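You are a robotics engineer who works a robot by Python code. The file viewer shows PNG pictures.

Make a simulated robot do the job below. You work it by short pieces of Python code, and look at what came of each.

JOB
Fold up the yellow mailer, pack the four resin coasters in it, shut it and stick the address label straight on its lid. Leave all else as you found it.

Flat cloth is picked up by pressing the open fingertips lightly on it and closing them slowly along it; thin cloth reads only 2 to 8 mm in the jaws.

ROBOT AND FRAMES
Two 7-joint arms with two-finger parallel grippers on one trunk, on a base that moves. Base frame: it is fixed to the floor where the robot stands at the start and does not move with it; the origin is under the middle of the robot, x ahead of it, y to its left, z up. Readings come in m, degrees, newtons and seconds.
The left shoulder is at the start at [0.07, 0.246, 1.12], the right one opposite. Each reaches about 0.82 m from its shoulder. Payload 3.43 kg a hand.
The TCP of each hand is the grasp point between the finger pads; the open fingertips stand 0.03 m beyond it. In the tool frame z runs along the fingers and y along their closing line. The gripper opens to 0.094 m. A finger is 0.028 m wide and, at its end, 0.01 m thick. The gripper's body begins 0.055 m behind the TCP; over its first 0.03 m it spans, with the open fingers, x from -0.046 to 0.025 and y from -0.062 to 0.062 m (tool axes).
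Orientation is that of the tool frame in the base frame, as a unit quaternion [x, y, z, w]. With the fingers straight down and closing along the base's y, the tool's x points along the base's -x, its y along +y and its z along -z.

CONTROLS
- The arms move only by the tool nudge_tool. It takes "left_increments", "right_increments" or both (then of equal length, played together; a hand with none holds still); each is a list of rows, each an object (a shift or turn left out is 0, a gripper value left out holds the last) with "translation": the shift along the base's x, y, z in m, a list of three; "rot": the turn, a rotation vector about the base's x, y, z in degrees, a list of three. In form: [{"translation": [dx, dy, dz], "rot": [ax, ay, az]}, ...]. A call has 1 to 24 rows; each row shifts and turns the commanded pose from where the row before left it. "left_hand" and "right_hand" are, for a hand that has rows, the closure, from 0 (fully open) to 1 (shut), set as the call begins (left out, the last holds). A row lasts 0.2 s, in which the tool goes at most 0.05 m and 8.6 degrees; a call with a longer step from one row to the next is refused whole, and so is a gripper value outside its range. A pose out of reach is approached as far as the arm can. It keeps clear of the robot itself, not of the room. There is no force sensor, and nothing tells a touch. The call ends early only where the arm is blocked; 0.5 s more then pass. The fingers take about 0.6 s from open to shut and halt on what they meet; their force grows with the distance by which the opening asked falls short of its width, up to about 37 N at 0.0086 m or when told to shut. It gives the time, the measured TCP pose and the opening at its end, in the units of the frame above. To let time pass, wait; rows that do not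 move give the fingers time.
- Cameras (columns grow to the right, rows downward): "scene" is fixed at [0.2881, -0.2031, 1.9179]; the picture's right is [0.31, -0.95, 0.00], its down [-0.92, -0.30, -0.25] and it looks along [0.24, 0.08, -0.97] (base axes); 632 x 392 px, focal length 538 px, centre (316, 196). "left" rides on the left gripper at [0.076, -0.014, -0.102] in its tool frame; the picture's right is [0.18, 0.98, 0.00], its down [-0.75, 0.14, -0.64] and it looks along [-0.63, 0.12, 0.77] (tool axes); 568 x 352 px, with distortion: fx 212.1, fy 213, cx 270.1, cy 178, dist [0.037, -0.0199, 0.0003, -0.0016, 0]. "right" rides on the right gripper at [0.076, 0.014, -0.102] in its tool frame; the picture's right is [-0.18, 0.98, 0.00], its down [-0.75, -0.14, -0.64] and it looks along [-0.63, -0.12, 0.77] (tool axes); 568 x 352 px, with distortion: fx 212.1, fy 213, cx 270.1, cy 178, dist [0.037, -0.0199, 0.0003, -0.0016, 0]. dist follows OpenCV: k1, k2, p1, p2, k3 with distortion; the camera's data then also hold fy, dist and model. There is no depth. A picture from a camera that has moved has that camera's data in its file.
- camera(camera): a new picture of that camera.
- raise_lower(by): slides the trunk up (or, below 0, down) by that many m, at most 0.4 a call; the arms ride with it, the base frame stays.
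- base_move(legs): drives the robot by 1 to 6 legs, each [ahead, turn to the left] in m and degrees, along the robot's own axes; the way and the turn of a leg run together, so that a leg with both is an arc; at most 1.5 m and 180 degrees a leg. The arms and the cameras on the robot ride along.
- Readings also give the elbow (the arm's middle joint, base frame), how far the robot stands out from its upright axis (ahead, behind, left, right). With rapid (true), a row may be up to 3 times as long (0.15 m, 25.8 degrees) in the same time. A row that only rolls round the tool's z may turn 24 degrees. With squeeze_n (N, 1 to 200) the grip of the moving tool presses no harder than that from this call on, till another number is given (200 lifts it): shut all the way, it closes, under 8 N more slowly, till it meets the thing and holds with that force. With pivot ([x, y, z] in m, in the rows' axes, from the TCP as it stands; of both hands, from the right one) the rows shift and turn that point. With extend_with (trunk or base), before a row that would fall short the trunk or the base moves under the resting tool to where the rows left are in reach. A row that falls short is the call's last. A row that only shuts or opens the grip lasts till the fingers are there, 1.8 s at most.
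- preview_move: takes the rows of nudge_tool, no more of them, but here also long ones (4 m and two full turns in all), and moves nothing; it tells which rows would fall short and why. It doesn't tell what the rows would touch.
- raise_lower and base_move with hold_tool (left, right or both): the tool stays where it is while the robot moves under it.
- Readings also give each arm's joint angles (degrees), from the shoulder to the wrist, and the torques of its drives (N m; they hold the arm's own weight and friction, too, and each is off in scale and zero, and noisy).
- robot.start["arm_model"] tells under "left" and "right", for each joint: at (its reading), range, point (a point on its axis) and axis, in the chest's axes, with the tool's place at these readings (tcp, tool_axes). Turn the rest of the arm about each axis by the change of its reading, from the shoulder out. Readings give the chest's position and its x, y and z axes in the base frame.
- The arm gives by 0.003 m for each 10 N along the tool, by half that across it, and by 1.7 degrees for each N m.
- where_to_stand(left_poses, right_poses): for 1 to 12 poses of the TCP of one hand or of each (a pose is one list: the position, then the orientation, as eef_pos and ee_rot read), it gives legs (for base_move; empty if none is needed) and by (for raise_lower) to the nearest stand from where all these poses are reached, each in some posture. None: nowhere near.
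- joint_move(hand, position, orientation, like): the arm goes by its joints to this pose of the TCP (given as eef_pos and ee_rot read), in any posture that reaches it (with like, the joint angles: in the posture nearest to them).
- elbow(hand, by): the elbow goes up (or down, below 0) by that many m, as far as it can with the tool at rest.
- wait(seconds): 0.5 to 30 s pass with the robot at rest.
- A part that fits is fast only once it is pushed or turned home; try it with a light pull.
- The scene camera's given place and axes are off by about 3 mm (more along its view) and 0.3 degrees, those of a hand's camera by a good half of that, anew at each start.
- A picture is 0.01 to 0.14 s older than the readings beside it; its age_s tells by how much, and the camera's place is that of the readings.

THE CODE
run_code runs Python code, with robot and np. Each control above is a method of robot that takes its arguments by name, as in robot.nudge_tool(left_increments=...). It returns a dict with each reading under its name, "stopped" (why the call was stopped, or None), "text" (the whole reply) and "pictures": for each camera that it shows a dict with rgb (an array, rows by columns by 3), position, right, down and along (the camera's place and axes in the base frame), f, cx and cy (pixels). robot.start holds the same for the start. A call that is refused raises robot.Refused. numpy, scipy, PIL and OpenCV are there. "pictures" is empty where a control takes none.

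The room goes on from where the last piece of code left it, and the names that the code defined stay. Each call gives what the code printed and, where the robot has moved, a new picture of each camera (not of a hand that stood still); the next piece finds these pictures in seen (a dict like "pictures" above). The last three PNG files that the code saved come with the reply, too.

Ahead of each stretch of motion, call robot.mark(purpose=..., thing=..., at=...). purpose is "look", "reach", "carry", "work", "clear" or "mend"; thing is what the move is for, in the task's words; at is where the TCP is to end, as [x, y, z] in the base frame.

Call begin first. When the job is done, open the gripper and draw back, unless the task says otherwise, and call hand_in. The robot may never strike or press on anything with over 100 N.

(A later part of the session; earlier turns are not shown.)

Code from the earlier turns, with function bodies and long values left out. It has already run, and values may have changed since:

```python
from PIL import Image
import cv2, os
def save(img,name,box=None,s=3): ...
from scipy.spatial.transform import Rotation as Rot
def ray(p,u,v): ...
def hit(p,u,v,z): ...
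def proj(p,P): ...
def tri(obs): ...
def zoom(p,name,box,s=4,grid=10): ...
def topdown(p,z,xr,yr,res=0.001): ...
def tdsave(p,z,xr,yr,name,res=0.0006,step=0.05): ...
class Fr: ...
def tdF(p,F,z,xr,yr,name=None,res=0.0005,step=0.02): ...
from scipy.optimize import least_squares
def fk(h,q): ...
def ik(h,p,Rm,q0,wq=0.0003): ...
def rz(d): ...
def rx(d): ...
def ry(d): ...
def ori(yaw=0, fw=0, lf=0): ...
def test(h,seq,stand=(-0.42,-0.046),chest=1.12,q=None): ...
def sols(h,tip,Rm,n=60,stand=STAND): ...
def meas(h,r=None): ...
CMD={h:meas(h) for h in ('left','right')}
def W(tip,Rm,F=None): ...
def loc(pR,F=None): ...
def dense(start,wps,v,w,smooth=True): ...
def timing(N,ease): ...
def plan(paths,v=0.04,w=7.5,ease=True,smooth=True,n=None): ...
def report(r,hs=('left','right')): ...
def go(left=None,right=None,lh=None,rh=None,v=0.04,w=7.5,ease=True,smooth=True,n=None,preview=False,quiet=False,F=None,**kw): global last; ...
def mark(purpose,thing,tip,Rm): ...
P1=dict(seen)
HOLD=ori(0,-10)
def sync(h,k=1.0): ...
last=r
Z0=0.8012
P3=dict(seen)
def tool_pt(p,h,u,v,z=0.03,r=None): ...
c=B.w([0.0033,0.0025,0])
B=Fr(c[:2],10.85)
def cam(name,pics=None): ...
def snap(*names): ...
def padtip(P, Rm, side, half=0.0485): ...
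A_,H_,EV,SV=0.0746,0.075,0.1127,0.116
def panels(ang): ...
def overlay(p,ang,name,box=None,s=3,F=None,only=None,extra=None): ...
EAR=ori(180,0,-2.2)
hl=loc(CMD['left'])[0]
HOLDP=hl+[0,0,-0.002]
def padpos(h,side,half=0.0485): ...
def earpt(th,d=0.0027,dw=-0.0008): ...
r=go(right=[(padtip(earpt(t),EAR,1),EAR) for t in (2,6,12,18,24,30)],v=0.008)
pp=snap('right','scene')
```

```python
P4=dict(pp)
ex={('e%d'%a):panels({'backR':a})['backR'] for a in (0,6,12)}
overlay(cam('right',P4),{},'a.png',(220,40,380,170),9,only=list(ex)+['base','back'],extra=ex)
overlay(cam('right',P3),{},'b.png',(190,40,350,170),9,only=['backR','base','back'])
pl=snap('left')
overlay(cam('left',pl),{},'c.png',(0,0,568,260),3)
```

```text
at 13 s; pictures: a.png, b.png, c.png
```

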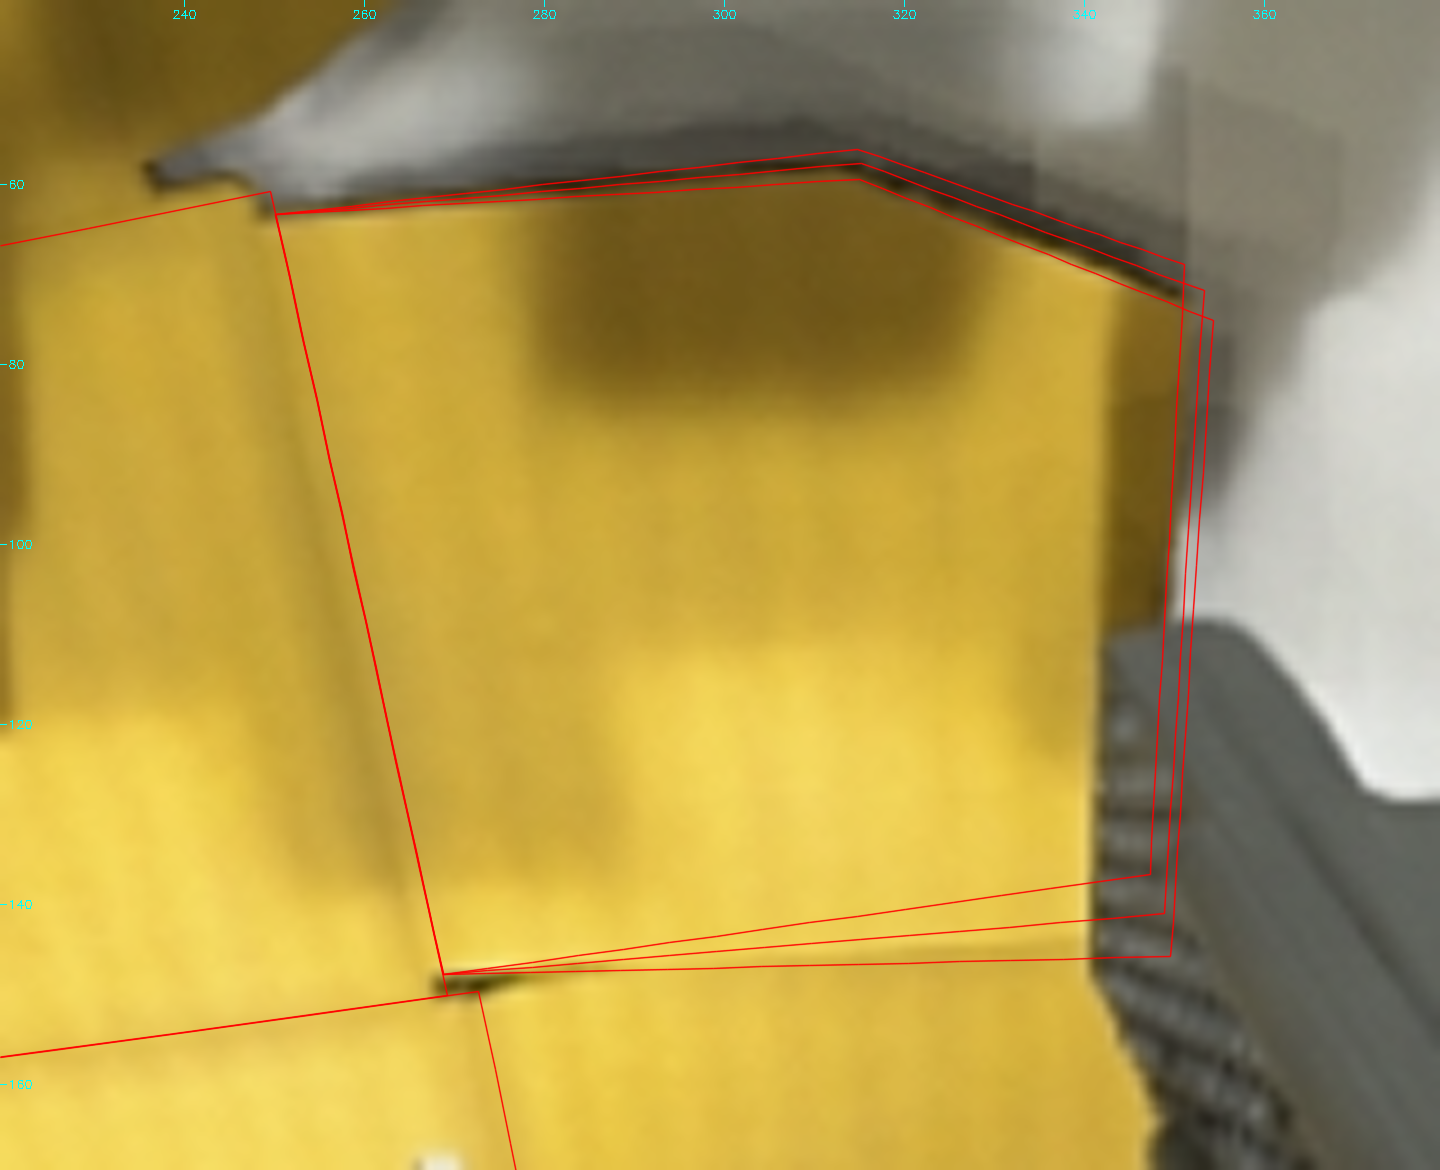

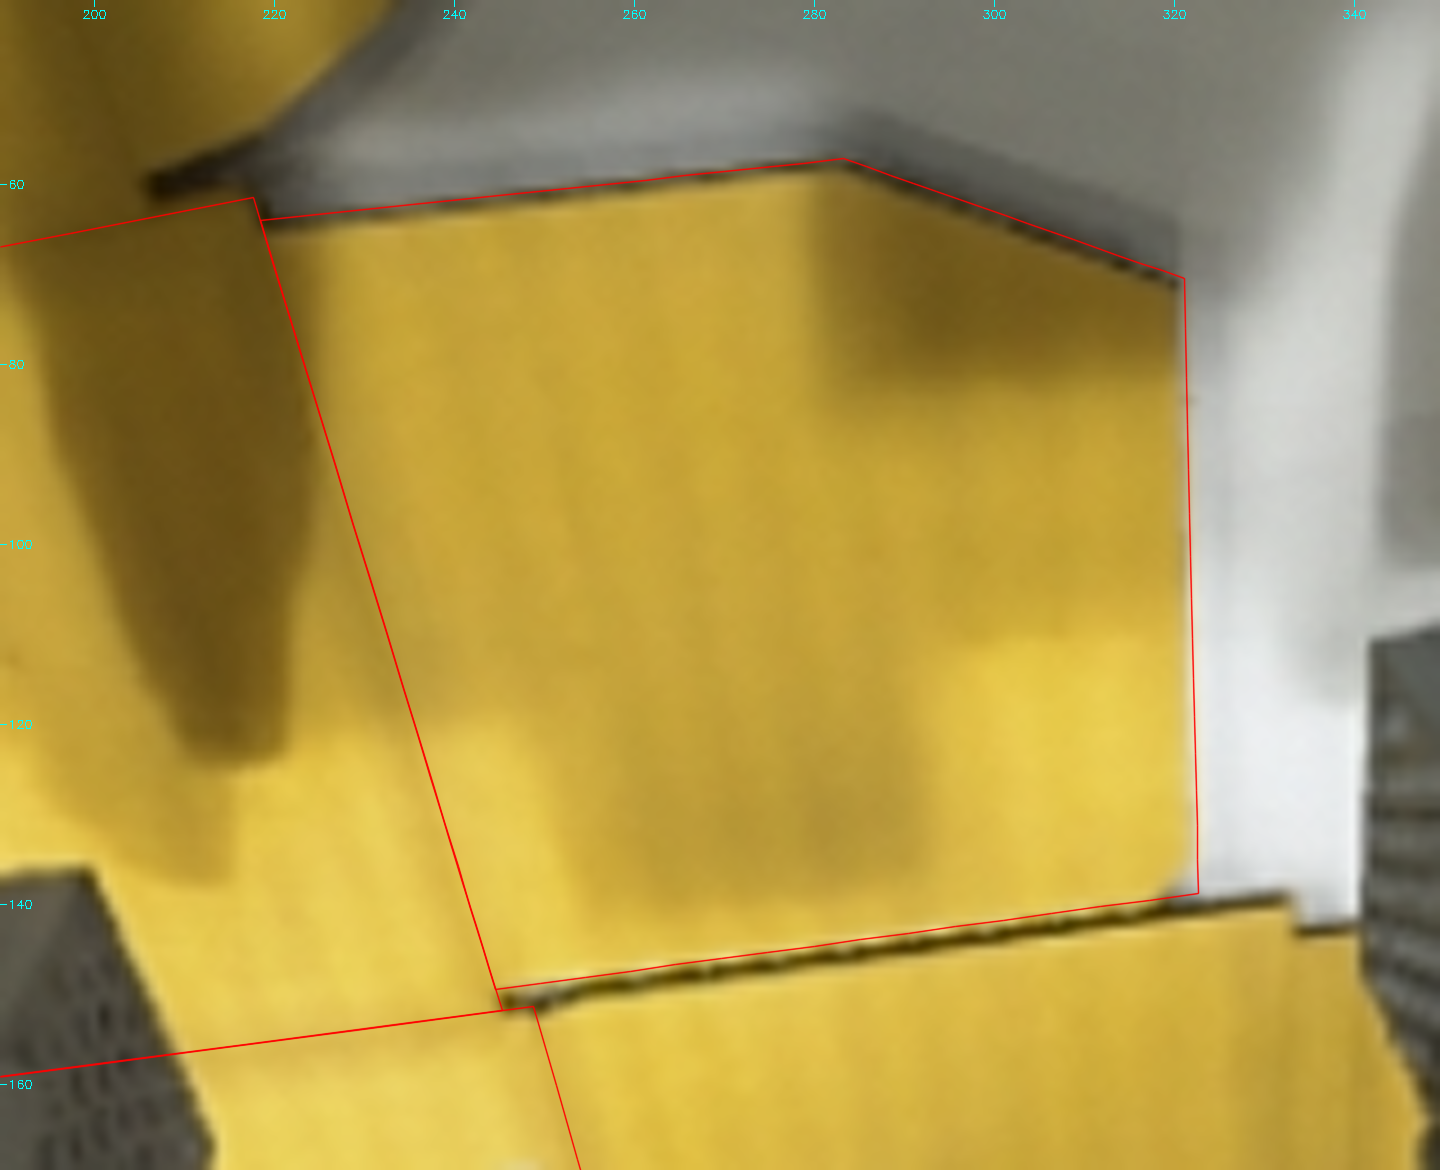

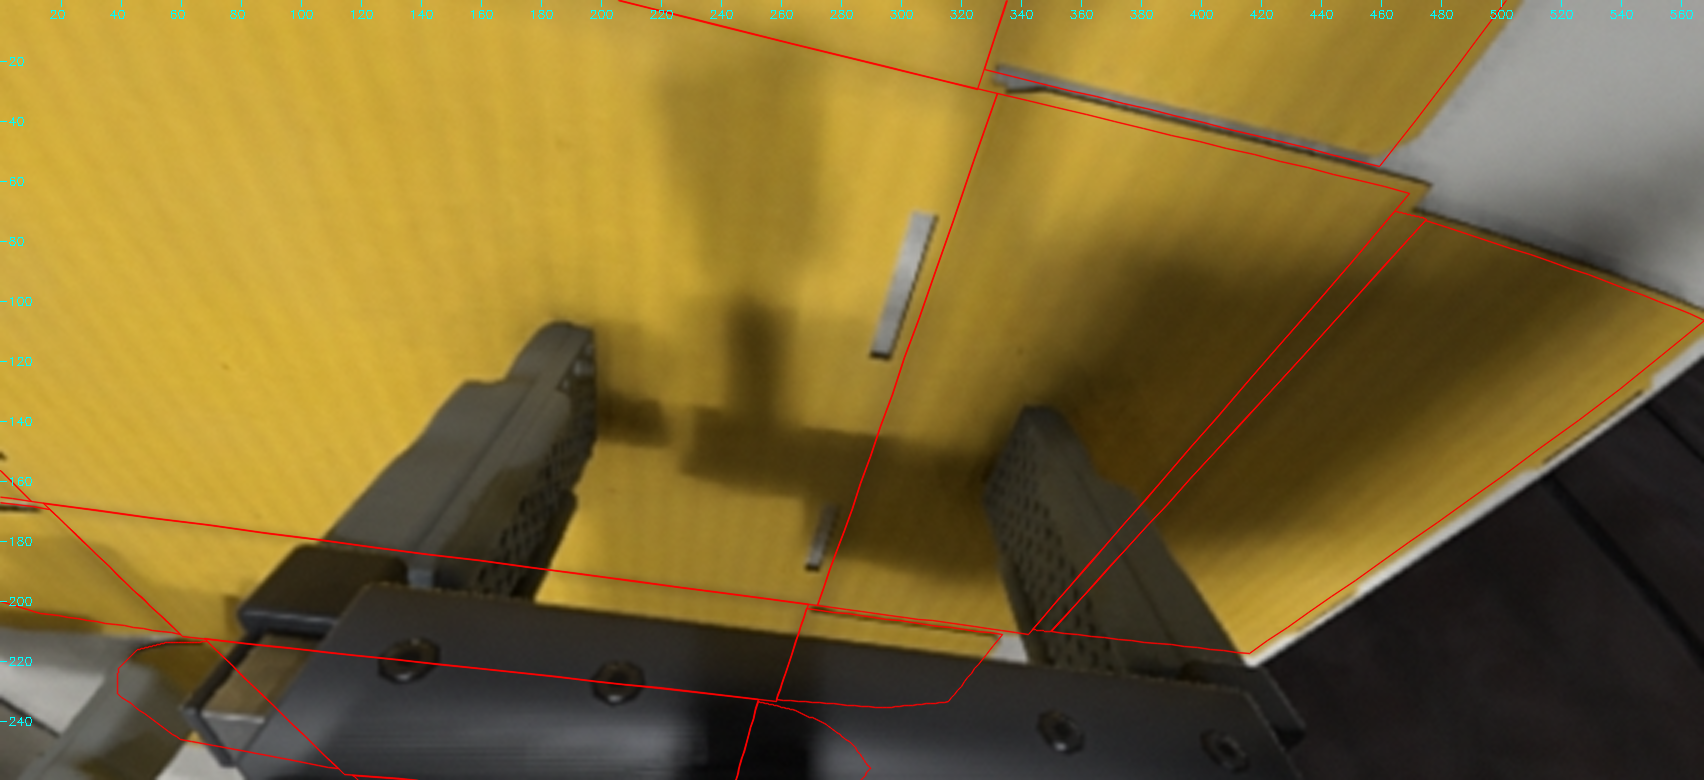

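```python
HG=0.021
def sweep_pose(th,s,lean,d):
    t=np.radians(th); Rm=ori(180,0,-lean)
    E=np.array([0.108,-0.1115-0.0703*np.cos(t)-0.001*np.sin(t)+d,0.001+0.0703*np.sin(t)])
    return padtip(E+s*Rm[:,2],Rm,1,HG),Rm
E8=ori(180,0,-8)
mark('mend','yellow mailer back ear',padtip((0.108,-0.186,0.003),E8,1,HG),E8)
r=go(right=[(padtip((0.107,-0.190,0.028),E8,1,HG),E8),(padtip((0.108,-0.188,0.012),E8,1,HG),E8),(padtip((0.108,-0.186,0.003),E8,1,HG),E8)],rh=0.575,v=0.014)
print(padpos('right',1,HG))
pp=snap('right'); overlay(cam('right',pp),{'backR':7},'a.png',(140,40,400,200),5,only=['backR','base','back'])
```

```text
right tip [ 109.9 -167.     6.6] meas-cmd [ 1.9 -1.8  0.7] rot [-0.2  0.   0.2] open 0.0404 q [97. 31. 65. 85. 83. 75. 28.] tq [16.4, 0.34, 8.56, -1.1, -0.05, -0.15, 0.08]
[ 110.  -187.9    3.7]
at 15 s; pictures: scene, right, a.png
```

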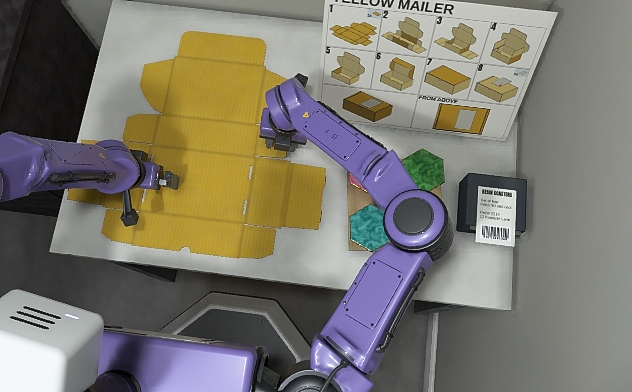

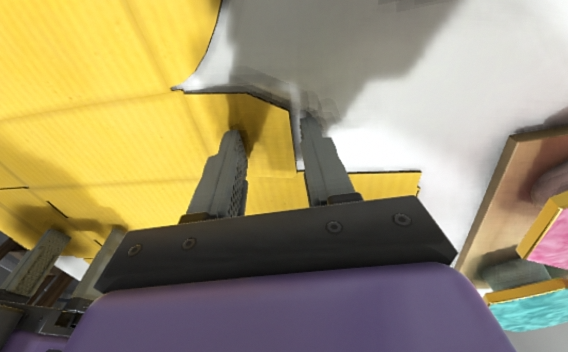

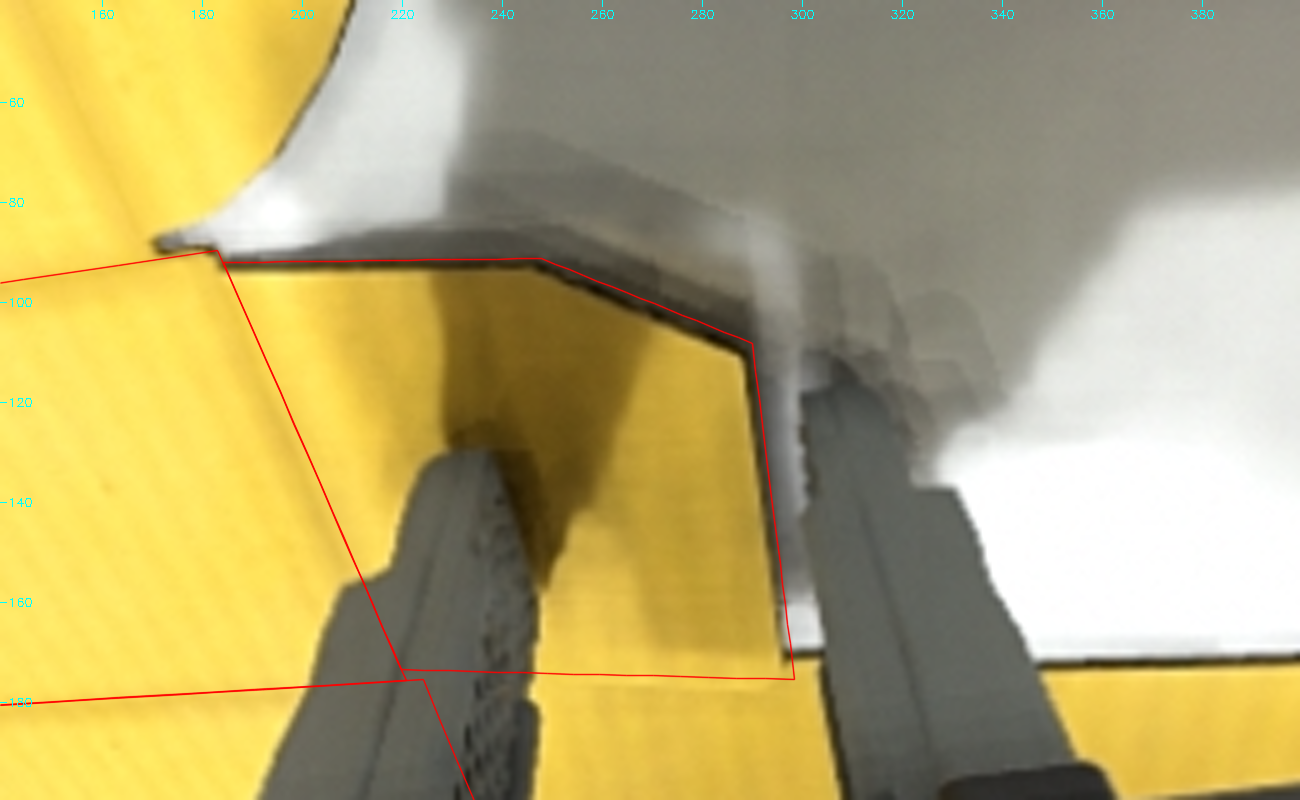

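```python
E0=ori(180)
wp=[sweep_pose(*a) for a in [(7,0.006,8,0.0),(8,0.006,8,0.0035),(16,0.006,8,0.0038),(25,0.006,8,0.0038),(35,0.006,8,0.0038),(45,0.007,8,0.0038),(55,0.010,7,0.003),(65,0.015,5,0.002),(77,0.021,3,0.001),(90,0.026,0,0.0)]]
wp.append((padtip((0.108,-0.0965,0.043),E0,1,HG),E0))
mark('work','yellow mailer back ear',*wp[-1])
r=go(right=wp,v=0.012)
pa=snap('right','scene')
r=go(right=[((0.110,-0.1115,0.043),E0)],v=0.015)
pb=snap('right','scene')
ex={('e%d'%a):panels({'backR':a})['backR'] for a in (110,)}
overlay(cam('right',pa),{},'a.png',(140,20,400,220),4,only=list(ex)+['base','back'],extra=ex)
ex={('e%d'%a):panels({'backR':a})['backR'] for a in (80,90)}
overlay(cam('right',pb),{},'b.png',(140,20,400,220),4,only=list(ex)+['base','back'],extra=ex)
```

```text
right tip [108.2 -75.5  42.5] meas-cmd [ 0.2  0.  -0.5] rot [-0.1 -0.1 -0.2] open 0.0404 q [101.  12.  65.  76.  82.  85.  34.] tq [17.72, 0.83, 8.64, -1.91, 0.11, -0.06, 0.1]
right tip [ 109.4 -111.4   41.2] meas-cmd [-0.6  0.1 -1.8] rot [ 0.1 -0.1  0. ] open 0.0403 q [102.  18.  64.  80.  82.  84.  32.] tq [17.55, 0.73, 8.05, -2.3, 0.07, 0.1, 0.01]
at 19 s; pictures: scene, right, a.png, b.png
```

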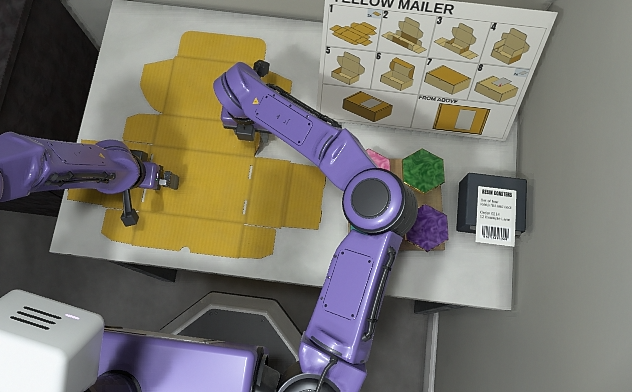

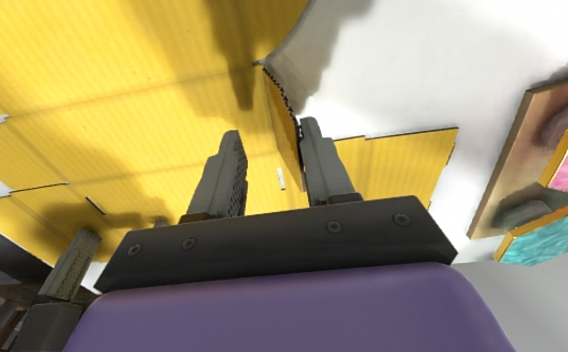

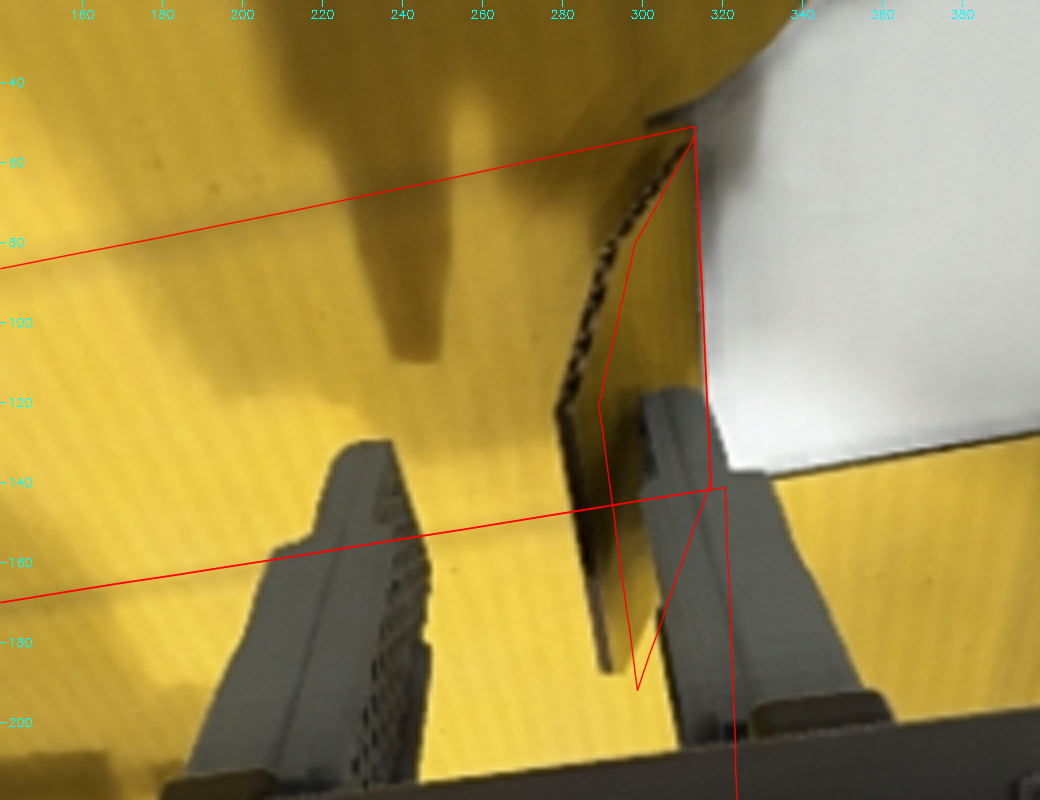

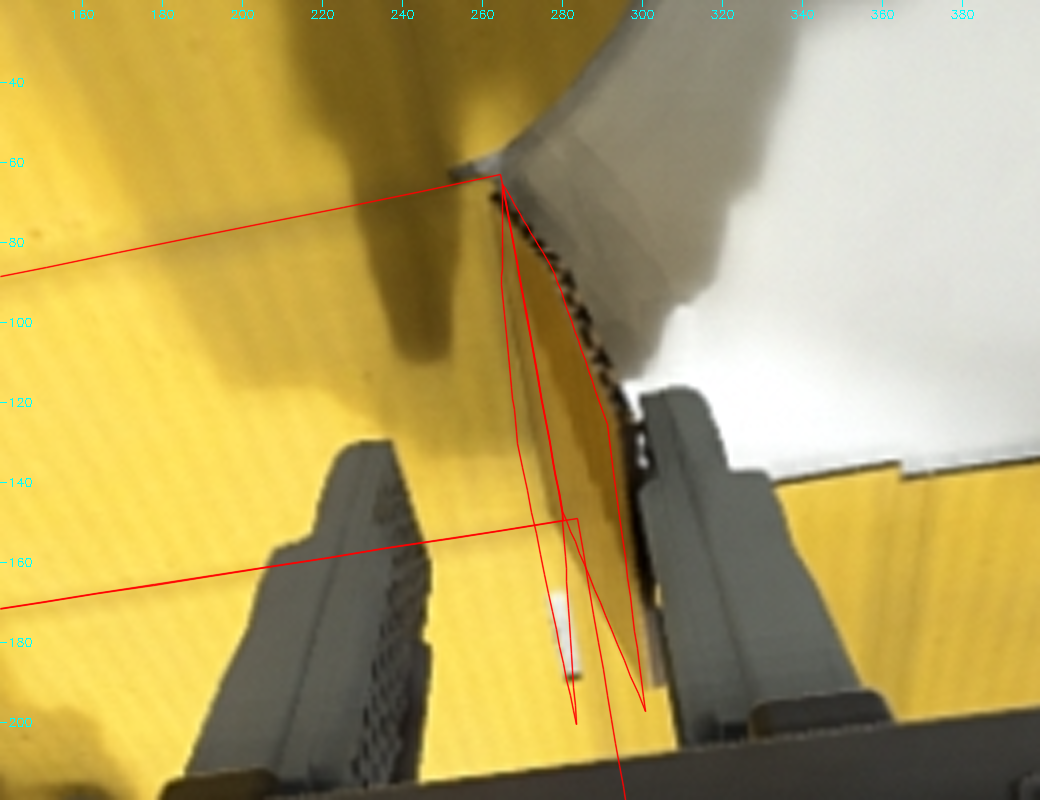

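```python
def hand_pts(h,half=0.047):
    s=1 if h=='right' else -1; P=[]
    def box(x,y,z,n=4):
        for a in np.linspace(*x,n):
            for b in np.linspace(*y,n):
                for c in np.linspace(*z,n): P.append((a,b,c))
    for t in (1,-1):
        box((-0.014,0.014),(t*half,t*(half+0.010)),(0.005,0.03),3); box((-0.014,0.014),(t*half,t*(half+0.018)),(-0.055,0.005),4)
    box((-0.046,0.025),(-0.062,0.062),(-0.085,-0.055),5)
    box((0.058,0.094),(s*0.014-0.018,s*0.014+0.018),(-0.125,-0.09),3)
    for z,rr in ((-0.10,0.045),(-0.13,0.048),(-0.16,0.055),(-0.19,0.06),(-0.22,0.06)):
        for a in np.arange(0,360,30): P.append((rr*np.cos(np.radians(a)),rr*np.sin(np.radians(a)),z))
    return np.array(P)
def hand_at(h,tip,Rm,half=0.047): return (hand_pts(h,half)-[0,0,0.03])@Rm.T+np.array(tip)
def stand():
    c=np.array(last['chest position']); return B.l(c)-[0,0,Z0]
def qnow(h): return np.array(last[h+'_joint angles'])
def ikpath(h,wps,names=None,q=None,half=0.047):
    q=qnow(h) if q is None else q
    c=np.array(last['chest position']); Rc=np.array(last['chest axes']).T
    for i,(tip,Rm) in enumerate(wps):
        p,Rw=W(tip,Rm); q,e=ik(h,Rc.T@(p-c),Rc.T@Rw,q)
        el=B.l(Rc@fk(h,q)[2][3]+c)-[0,0,Z0]; Hh=hand_at(h,tip,Rm,half)
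        print(names[i] if names else i,np.round(q),'err',round(e,3),'elbow',np.round(el,2),'wrist',np.round(np.array(tip)-0.22*Rm[:,2],3),'low',np.round(Hh[Hh[:,2].argmin()],3))
    return q
DV=0.0012
def eargrip(th,al,g=25,s=0.042,e=0.030):
    # flat pose of the grip on the right back ear, then folded
    c,sn=np.cos(np.radians(g)),np.sin(np.radians(g))
    z=-np.array([sn,-c,0]); x=np.array([c,sn,0]); Rm=np.array([x,np.cross(z,x),z]).T
    p=np.array([A_+s,-EV-e,0.001])
    h1=np.array([0,-EV,0.001]); R1=rx(-al); p=R1@(p-h1)+h1; Rm=R1@Rm
    h2=np.array([A_,0,0.001]); R2=ry(-th); p=R2@(p-h2)+h2; Rm=R2@Rm
    return p+[0,DV,0],Rm
seq=[(0,80),(25,72),(50,55),(72,30),(90,4),(102,-10),(118,-20),(134,-26),(110,-12),(90,0),(88,45),(88,90)]
q=ikpath('right',[eargrip(*a) for a in seq],seq,half=0.002)
print(eargrip(0,90)[1]-ori(180,25))
```

```text
(0, 80) [ 90.   6.  66.  40.  93. 112. -10.] err 0.0 elbow [-0.08 -0.3   0.31] wrist [ 0.21  -0.151  0.227] low [ 0.129 -0.127  0.023]
(25, 72) [92. 33. 78. 87. 81. 79. 20.] err 0.0 elbow [-0.11 -0.43  0.32] wrist [ 0.105 -0.182  0.256] low [ 0.088 -0.134  0.041]
(50, 55) [ 84.  53.  81. 111.  70.  49.  23.] err 0.0 elbow [-0.18 -0.51  0.29] wrist [ 0.017 -0.243  0.225] low [ 0.076 -0.142  0.038]
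(72, 30) [ 61.  62.  98. 110. 101.  32. -36.] err 0.0 elbow [-0.23 -0.54  0.24] wrist [ 0.007 -0.31   0.165] low [ 0.076 -0.149  0.031]
(90, 4) [ 51.  55. 110.  94. 118.  57. -97.] err 0.0 elbow [-0.22 -0.52  0.21] wrist [ 0.059 -0.34   0.136] low [ 0.079 -0.148  0.03 ]
(102, -10) [  55.   51.  109.   87.  115.   69. -117.] err 0.0 elbow [-0.2  -0.5   0.21] wrist [ 0.085 -0.337  0.141] low [ 0.029 -0.247  0.028]
(118, -20) [  56.   51.  108.   91.  109.   69. -130.] err 0.0 elbow [-0.2  -0.5   0.21] wrist [ 0.081 -0.327  0.157] low [ 0.044 -0.252  0.026]
(134, -26) [  56.   55.  108.   99.  103.   61. -135.] err 0.0 elbow [-0.21 -0.52  0.22] wrist [ 0.053 -0.318  0.168] low [ 0.058 -0.149  0.026]
(110, -12) [  53.   53.  110.   91.  114.   65. -122.] err 0.0 elbow [-0.21 -0.51  0.21] wrist [ 0.073 -0.336  0.144] low [ 0.03  -0.248  0.023]
(90, 0) [  53.   52.  109.   90.  118.   63. -102.] err 0.0 elbow [-0.21 -0.51  0.21] wrist [ 0.075 -0.341  0.136] low [ 0.082 -0.147  0.03 ]
(88, 45) [  6.  50. 147. 126.  32.  38.  -6.] err 0.0 elbow [-0.33 -0.5   0.12] wrist [-0.083 -0.274  0.142] low [ 0.059 -0.145  0.031]
(88, 90) [ -7.   9. 140. 126. -60.  78.  20.] err 0.0 elbow [-0.39 -0.32  0.03] wrist [-0.15  -0.112  0.144] low [ 0.04  -0.113  0.032]
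[[-0.  0.  0.]
 [ 0.  0.  0.]
 [ 0. -0.  0.]]
at 19 s; pictures: none, as the robot has not moved
```

```python
def hitv(p,u,v,vv):
    o,d=ray(p,u,v); o=B.l(o)-[0,0,Z0]; d=B.R.T@d
    return o+d*(vv-o[1])/d[1]
print('card top left',hitv(P1['left'],50,288,-0.237),'top right',hitv(cam('scene',P1),557,12,-0.655), 'bottom',B.l(hit(cam('scene',P1),508,141,Z0)),B.l(hit(cam('scene',P1),317,119,Z0)))
g0=eargrip(0,80)
go(right=[g0],preview=True)
mark('reach','yellow mailer back ear',*g0)
r=go(right=[g0],v=0.02)
r=go(right=[g0],rh=1.0,squeeze_n=14,n=2)
pp=snap('right','scene')
overlay(cam('right',pp),{'backR':80},'a.png',(140,20,400,220),4,only=['backR','base','back'])
```

```text
card top left [ 0.3286 -0.237   0.262 ] top right [ 0.3312 -0.655   0.2588] bottom [ 0.1798 -0.6606  0.8012] [ 0.1796 -0.2367  0.8012]
5 rows; every row is in reach
right tip [ 115.4 -115.9   31. ] meas-cmd [-1.2  0.8  0.5] rot [-0.1  0.  -0.1] open 0.0403 q [ 91.   6.  63.  42.  96. 111.  -9.] tq [19.06, 0.57, 5.6, -2.71, 0.32, 0.34, 0.05]
right tip [ 114.9 -114.5   30.7] meas-cmd [-1.7  2.2  0.2] rot [ 0.5 -0.2  0.3] open 0.0081 q [ 91.   6.  64.  42.  96. 110.  -9.] tq [18.73, 2.13, 4.46, -3.41, -0.24, 0.26, 0.24]
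at 23 s; pictures: scene, right, a.png
```

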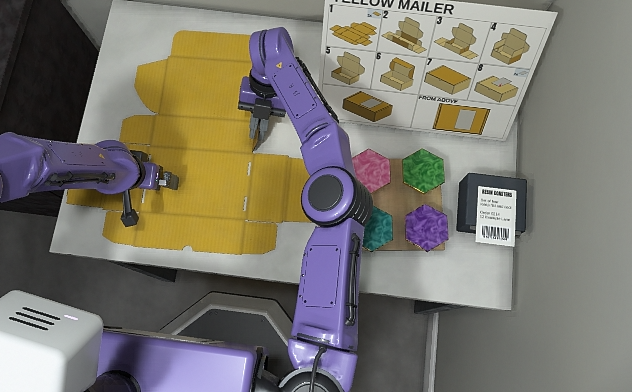

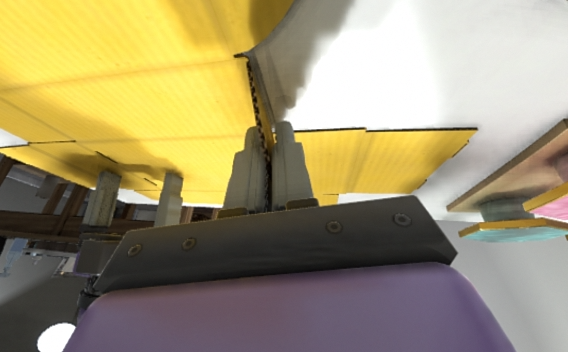

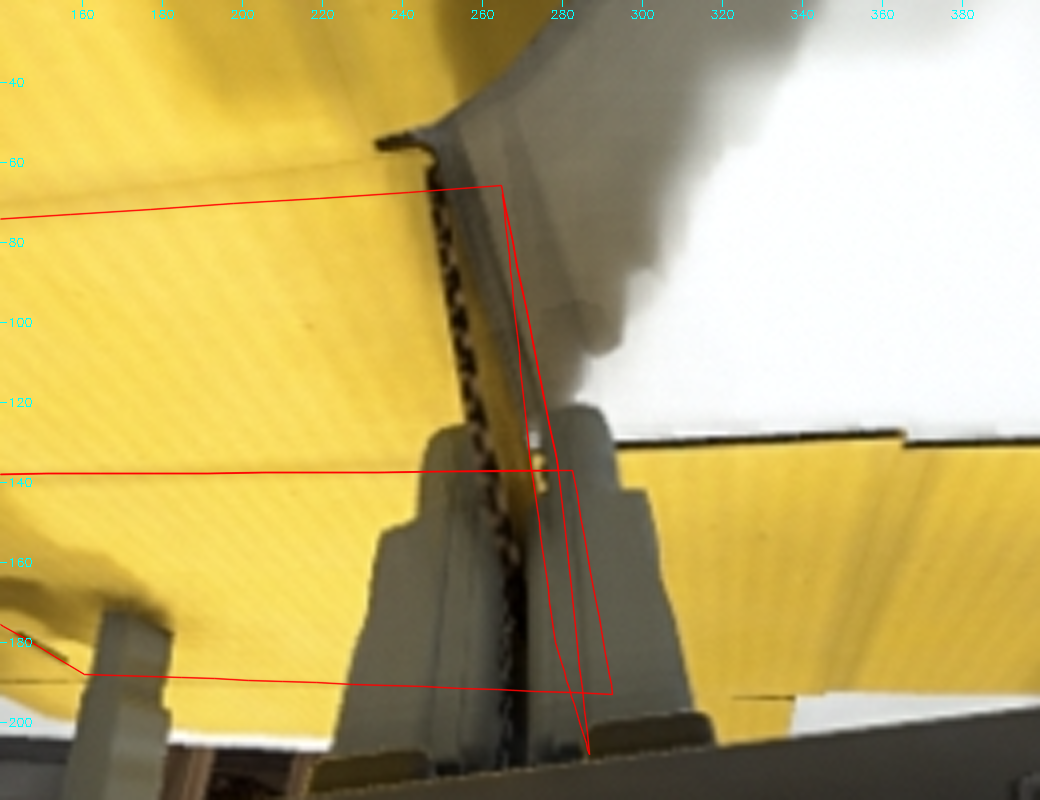

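```python
print(last['text']); report(last)
pp=snap('right','scene','left')
def yellow(img):
    f=img.astype(np.float32); return (f[...,0]+f[...,1])/2-f[...,2]
def ynorm(img):
    f=img.astype(np.float32)+4; return ((f[...,0]+f[...,1])/2-f[...,2])/(f.sum(2)/3)
from scipy.ndimage import map_coordinates,gaussian_filter
def outline_pts(ang,names):
    pl=panels(ang); out=[]
    free={'front':[1],'frontL':[1,2,3],'frontR':[1,2,3],'backL':[1,2,3],'backR':[1,2,3],'tuck':[0,1,2,3,4,5,6],'dustL':[1,2,3,4,5],'dustR':[1,2,3,4,5],'inL':[0,1,2],'inR':[0,1,2]}
    for n in names:
        P=pl[n]; c=P.mean(0)
        for i in free[n]:
            a,b=P[i],P[(i+1)%len(P)]; Ln=np.linalg.norm(b-a); k=max(1,int(Ln/0.006))
            for t in (np.arange(k)+0.5)/k:
                q=a+(b-a)*t; d=(b-a)/Ln; nn=(q-c)-d*((q-c)@d); out.append((q,nn/np.linalg.norm(nn)))
    return out
def fitF(p,F,ang,names,rng_=(0.02,0.008,0.004,0.003)):
    Y=gaussian_filter(ynorm(p['rgb']),0.6); G=gaussian_filter(p['rgb'].astype(np.float32).mean(2),0.6); pts=outline_pts(ang,names)
    for Rg in rng_:
        obs=[]
        for q,nn in pts:
            ts=np.arange(-Rg-0.003,Rg+0.003,0.00025); uv=proj(p,F.w(q+ts[:,None]*nn)+[0,0,Z0])
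            if (uv<1).any() or (uv[:,0]>Y.shape[1]-2).any() or (uv[:,1]>Y.shape[0]-2).any(): continue
            y=map_coordinates(Y,[uv[:,1],uv[:,0]],order=1)
            k=np.where((y[:-1]>0.45)&(y[1:]<=0.45))[0]
            k=[j for j in k if 10<j<len(y)-11 and abs(y[j+10])<0.3 and y[j-10]>0.6]
            if not k: continue
            j=min(k,key=lambda j:abs(ts[j])); obs.append((q,nn,F.w(q+ts[j]*nn)))
        def f(x):
            F2=Fr(x[:2],x[2]); return np.array([(F2.l(w)-q)@nn-x[3] for q,nn,w in obs])*1000
        s=least_squares(f,[F.c[0],F.c[1],F.deg,0],loss='soft_l1',f_scale=0.7,x_scale=[0.001,0.001,0.3,0.001]); F=Fr(s.x[:2],s.x[2])
    print('fit n',len(obs),'rms',np.sqrt(np.mean(s.fun**2)).round(2),'c',F.c[:2],'deg',round(F.deg,2),'grow',round(s.x[3]*1000,1))
    return F
ALL=['front','frontL','frontR','backL','tuck','dustL','dustR','inL','inR']
Fa=fitF(cam('scene',P1),B,{},ALL)
Fb=fitF(cam('scene',pb),B,{},ALL)
Fc=fitF(cam('scene',pp),Fr(B.c+[0.004,0.002,0],13.5),{},ALL)
B0=B; print(B0.l(Fa.c),B0.l(Fb.c),B0.l(Fc.c))
overlay(cam('scene',pp),{'backR':78},'a.png',(50,20,340,270),4,F=Fc)
overlay(cam('left',pp),{'backR':78},'b.png',(0,0,568,260),2.5,F=Fc)
overlay(cam('right',pp),{'backR':78},'c.png',(140,20,400,220),5,F=Fc,only=['backR','base','back'])
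```

```text
t: 23.4
left_eef_pos: [0.4828, 0.231, 0.8337]
left_ee_rot: [-0.099, 0.991, 0.008, 0.086]
left_opening: 0.0936
left_joint angles: [142.1, -8.4, 14.3, 122.5, -25.4, -12.4, 47.7]
left_joint torques: [6.69, 0.68, 0.37, -1.76, -0.25, -0.18, -0.16]
left_elbow: [0.3173, 0.2498, 1.3319]
right_eef_pos: [0.661, 0.0443, 0.8587]
right_ee_rot: [0.966, 0.114, -0.221, -0.068]
right_opening: 0.0081
right_joint angles: [91.0, 6.0, 63.6, 41.8, 96.3, 110.3, -9.1]
right_joint torques: [18.73, 2.13, 4.46, -3.41, -0.24, 0.26, 0.24]
right_elbow: [0.491, -0.1676, 1.1127]
right joints allow a turn about the tool's z of: [180.0, -160.0]
trunk travel left (down, up): [-0.7, 0.14]
robot x, y, heading: [0.0895, 0.0077, 10.7]
stands out: [0.709, 0.272, 0.309, 0.329]
chest position: [0.0891, 0.0076, 1.1208]
chest axes: [[0.9829, 0.1839, 0.0018], [-0.1839, 0.983, 0.0002], [-0.0018, -0.0005, 1.0]]
left tip [-7.2 97.5  2.9] meas-cmd [-3.9  0.   5.1] rot [-0.1  0.1  0.6] open 0.0936 q [142.  -8.  14. 122. -25. -12.  48.] tq [6.69, 0.68, 0.37, -1.76, -0.25, -0.18, -0.16]
right tip [ 114.9 -114.5   30.7] meas-cmd [-1.7  2.2  0.2] rot [ 0.5 -0.2  0.3] open 0.0081 q [ 91.   6.  64.  42.  96. 110.  -9.] tq [18.73, 2.13, 4.46, -3.41, -0.24, 0.26, 0.24]
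fit n 271 rms 0.79 c [0.5132 0.1393] deg 10.74 grow -0.6
fit n 243 rms 0.72 c [0.5133 0.1393] deg 10.97 grow -0.7
fit n 189 rms 0.6 c [0.5157 0.142 ] deg 13.55 grow -0.7
[0.0002 0.0018 0.    ] [0.0003 0.0017 0.    ] [0.0032 0.0039 0.    ]
at 23 s; pictures: a.png, b.png, c.png
```

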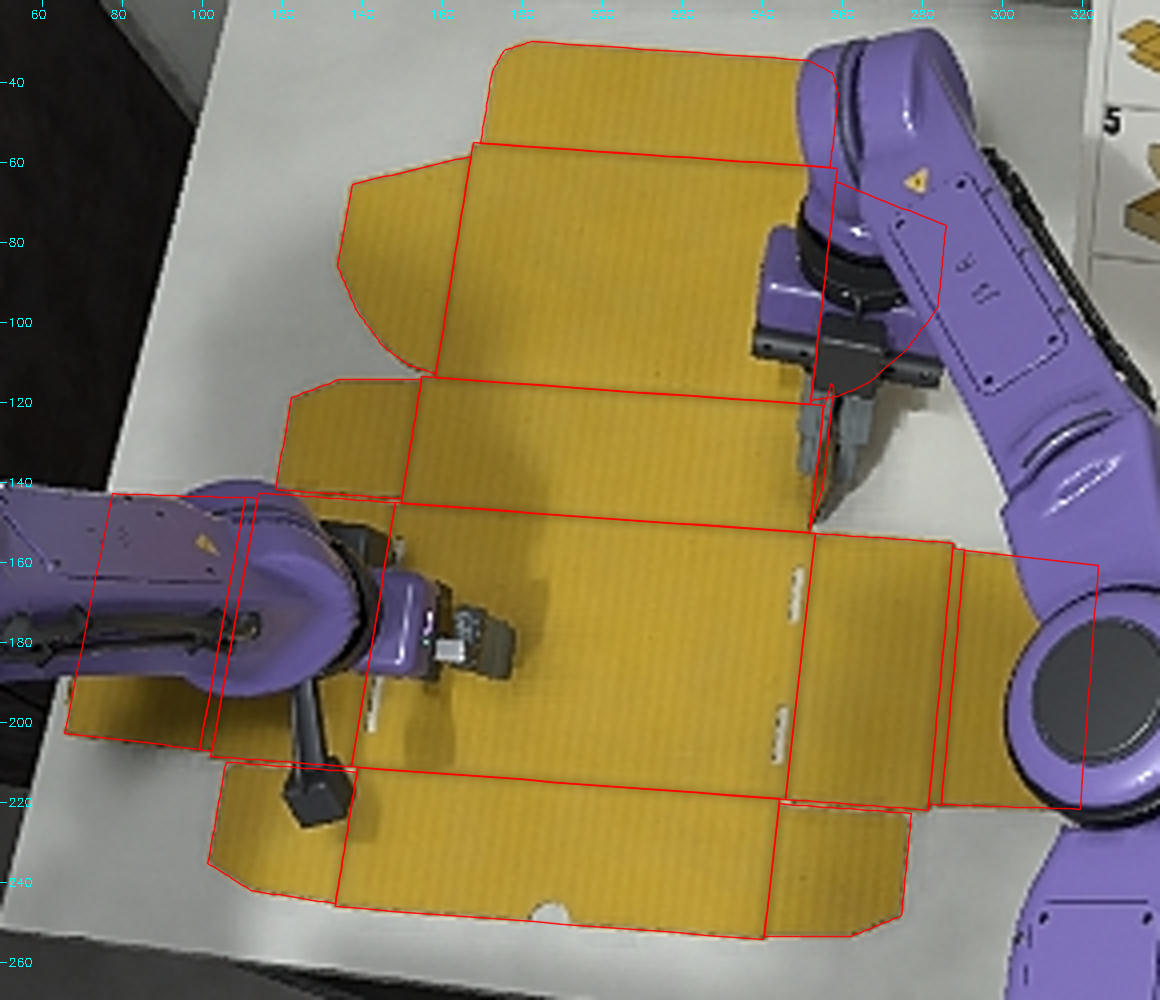

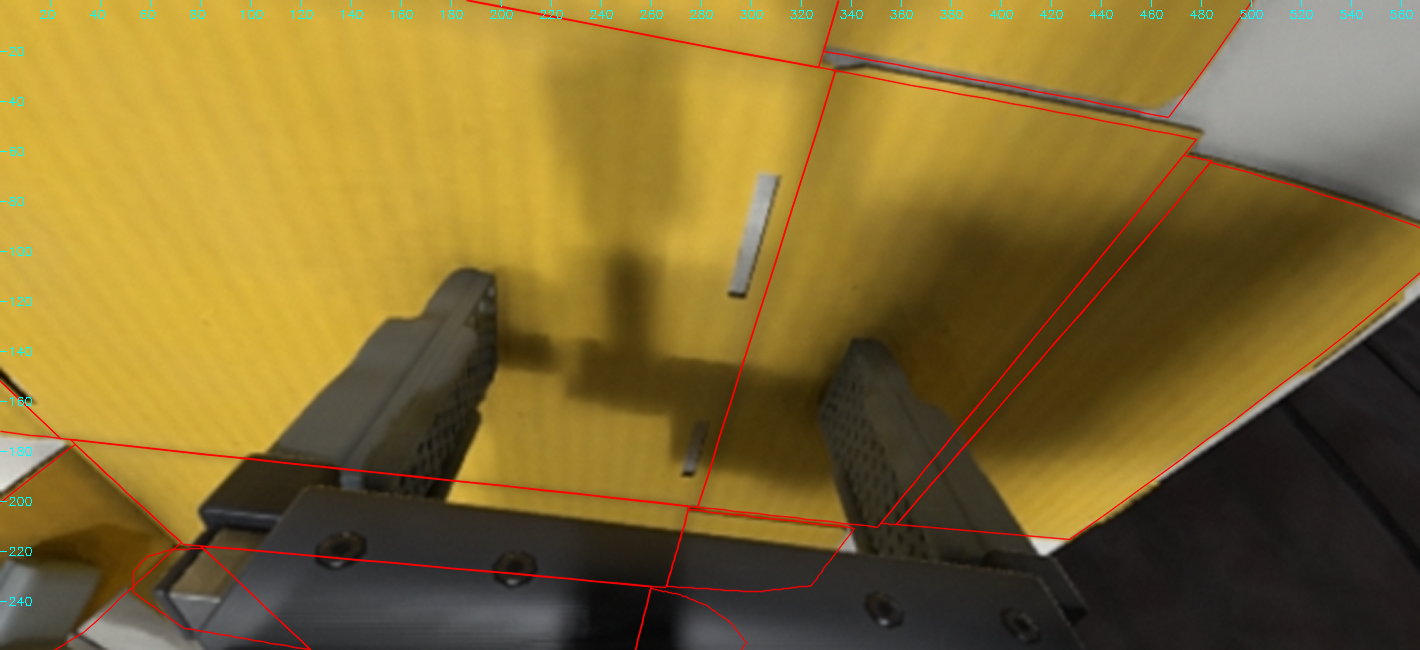

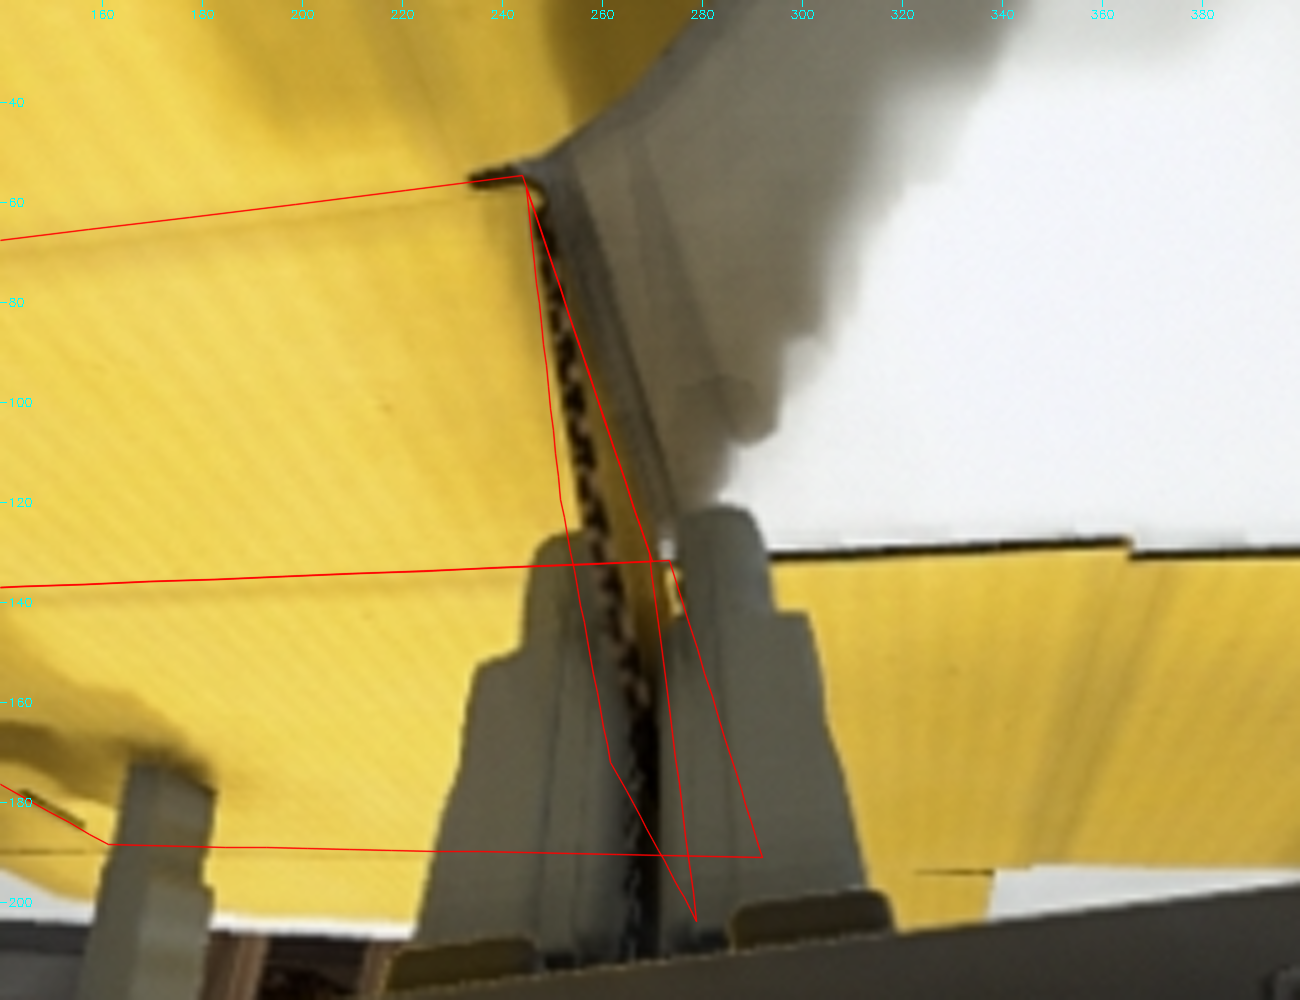

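```python
zoom(pp['right'],'a.png',(215,100,325,225),10)
zoom(pp['scene'],'b.png',(230,90,300,165),14)
pc=cam('right',pp)
T,Rt=meas('right')
for y in (-0.0055,0.0055):
    print(y,proj(pc,[T+Rt@np.array([0.014,y,z]) for z in (0.03,0.0,-0.03)]).round(1).tolist())
def jac(h,q):
    c=np.array(last['chest position']); Rc=np.array(last['chest axes']).T
    p0,R0_,_=fk(h,q); J=np.zeros((6,7))
    for i in range(7):
        dq=np.array(q,float); dq[i]+=0.01; p1,R1_,_=fk(h,dq)
        J[:3,i]=B.R.T@Rc@(p1-p0)/np.radians(0.01); J[3:,i]=B.R.T@Rc@Rot.from_matrix(R1_@R0_.T).as_rotvec()/np.radians(0.01)
    return J
def wrench(h,tq0,tq1=None):
    tq1=np.array(last[h+'_joint torques'] if tq1 is None else tq1); w=1/np.array([0.4,0.4,0.4,0.4,0.07,0.1,0.05])
    J=jac(h,qnow(h)); return -np.linalg.lstsq(J.T*w[:,None],(tq1-np.array(tq0))*w,rcond=None)[0]
print(wrench('right',[19.06, 0.57, 5.6, -2.71, 0.32, 0.34, 0.05]))
print(wrench('left',[11.88, 2.18, 1.07, -3.82, -0.02, -0.2, -0.06]))
print(wrench('left',[11.88, 2.18, 1.07, -3.82, -0.02, -0.2, -0.06],[5.67, 1.4, 0.5, -0.42, -0.02, -0.39, -0.01]))
```

```text
-0.0055 [[259.9, 121.8], [258.2, 145.3], [255.7, 179.6]]
0.0055 [[275.9, 119.0], [277.3, 142.1], [279.3, 176.2]]
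[-0.3674  2.7436  0.9098  0.1057 -0.0097  0.1615]
[-0.0274 -0.7903 17.4317 -0.2146  1.0714  0.0711]
[ 1.9059 -2.2601 17.2283  0.4163  0.6118  0.0514]
at 23 s; pictures: a.png, b.png
```

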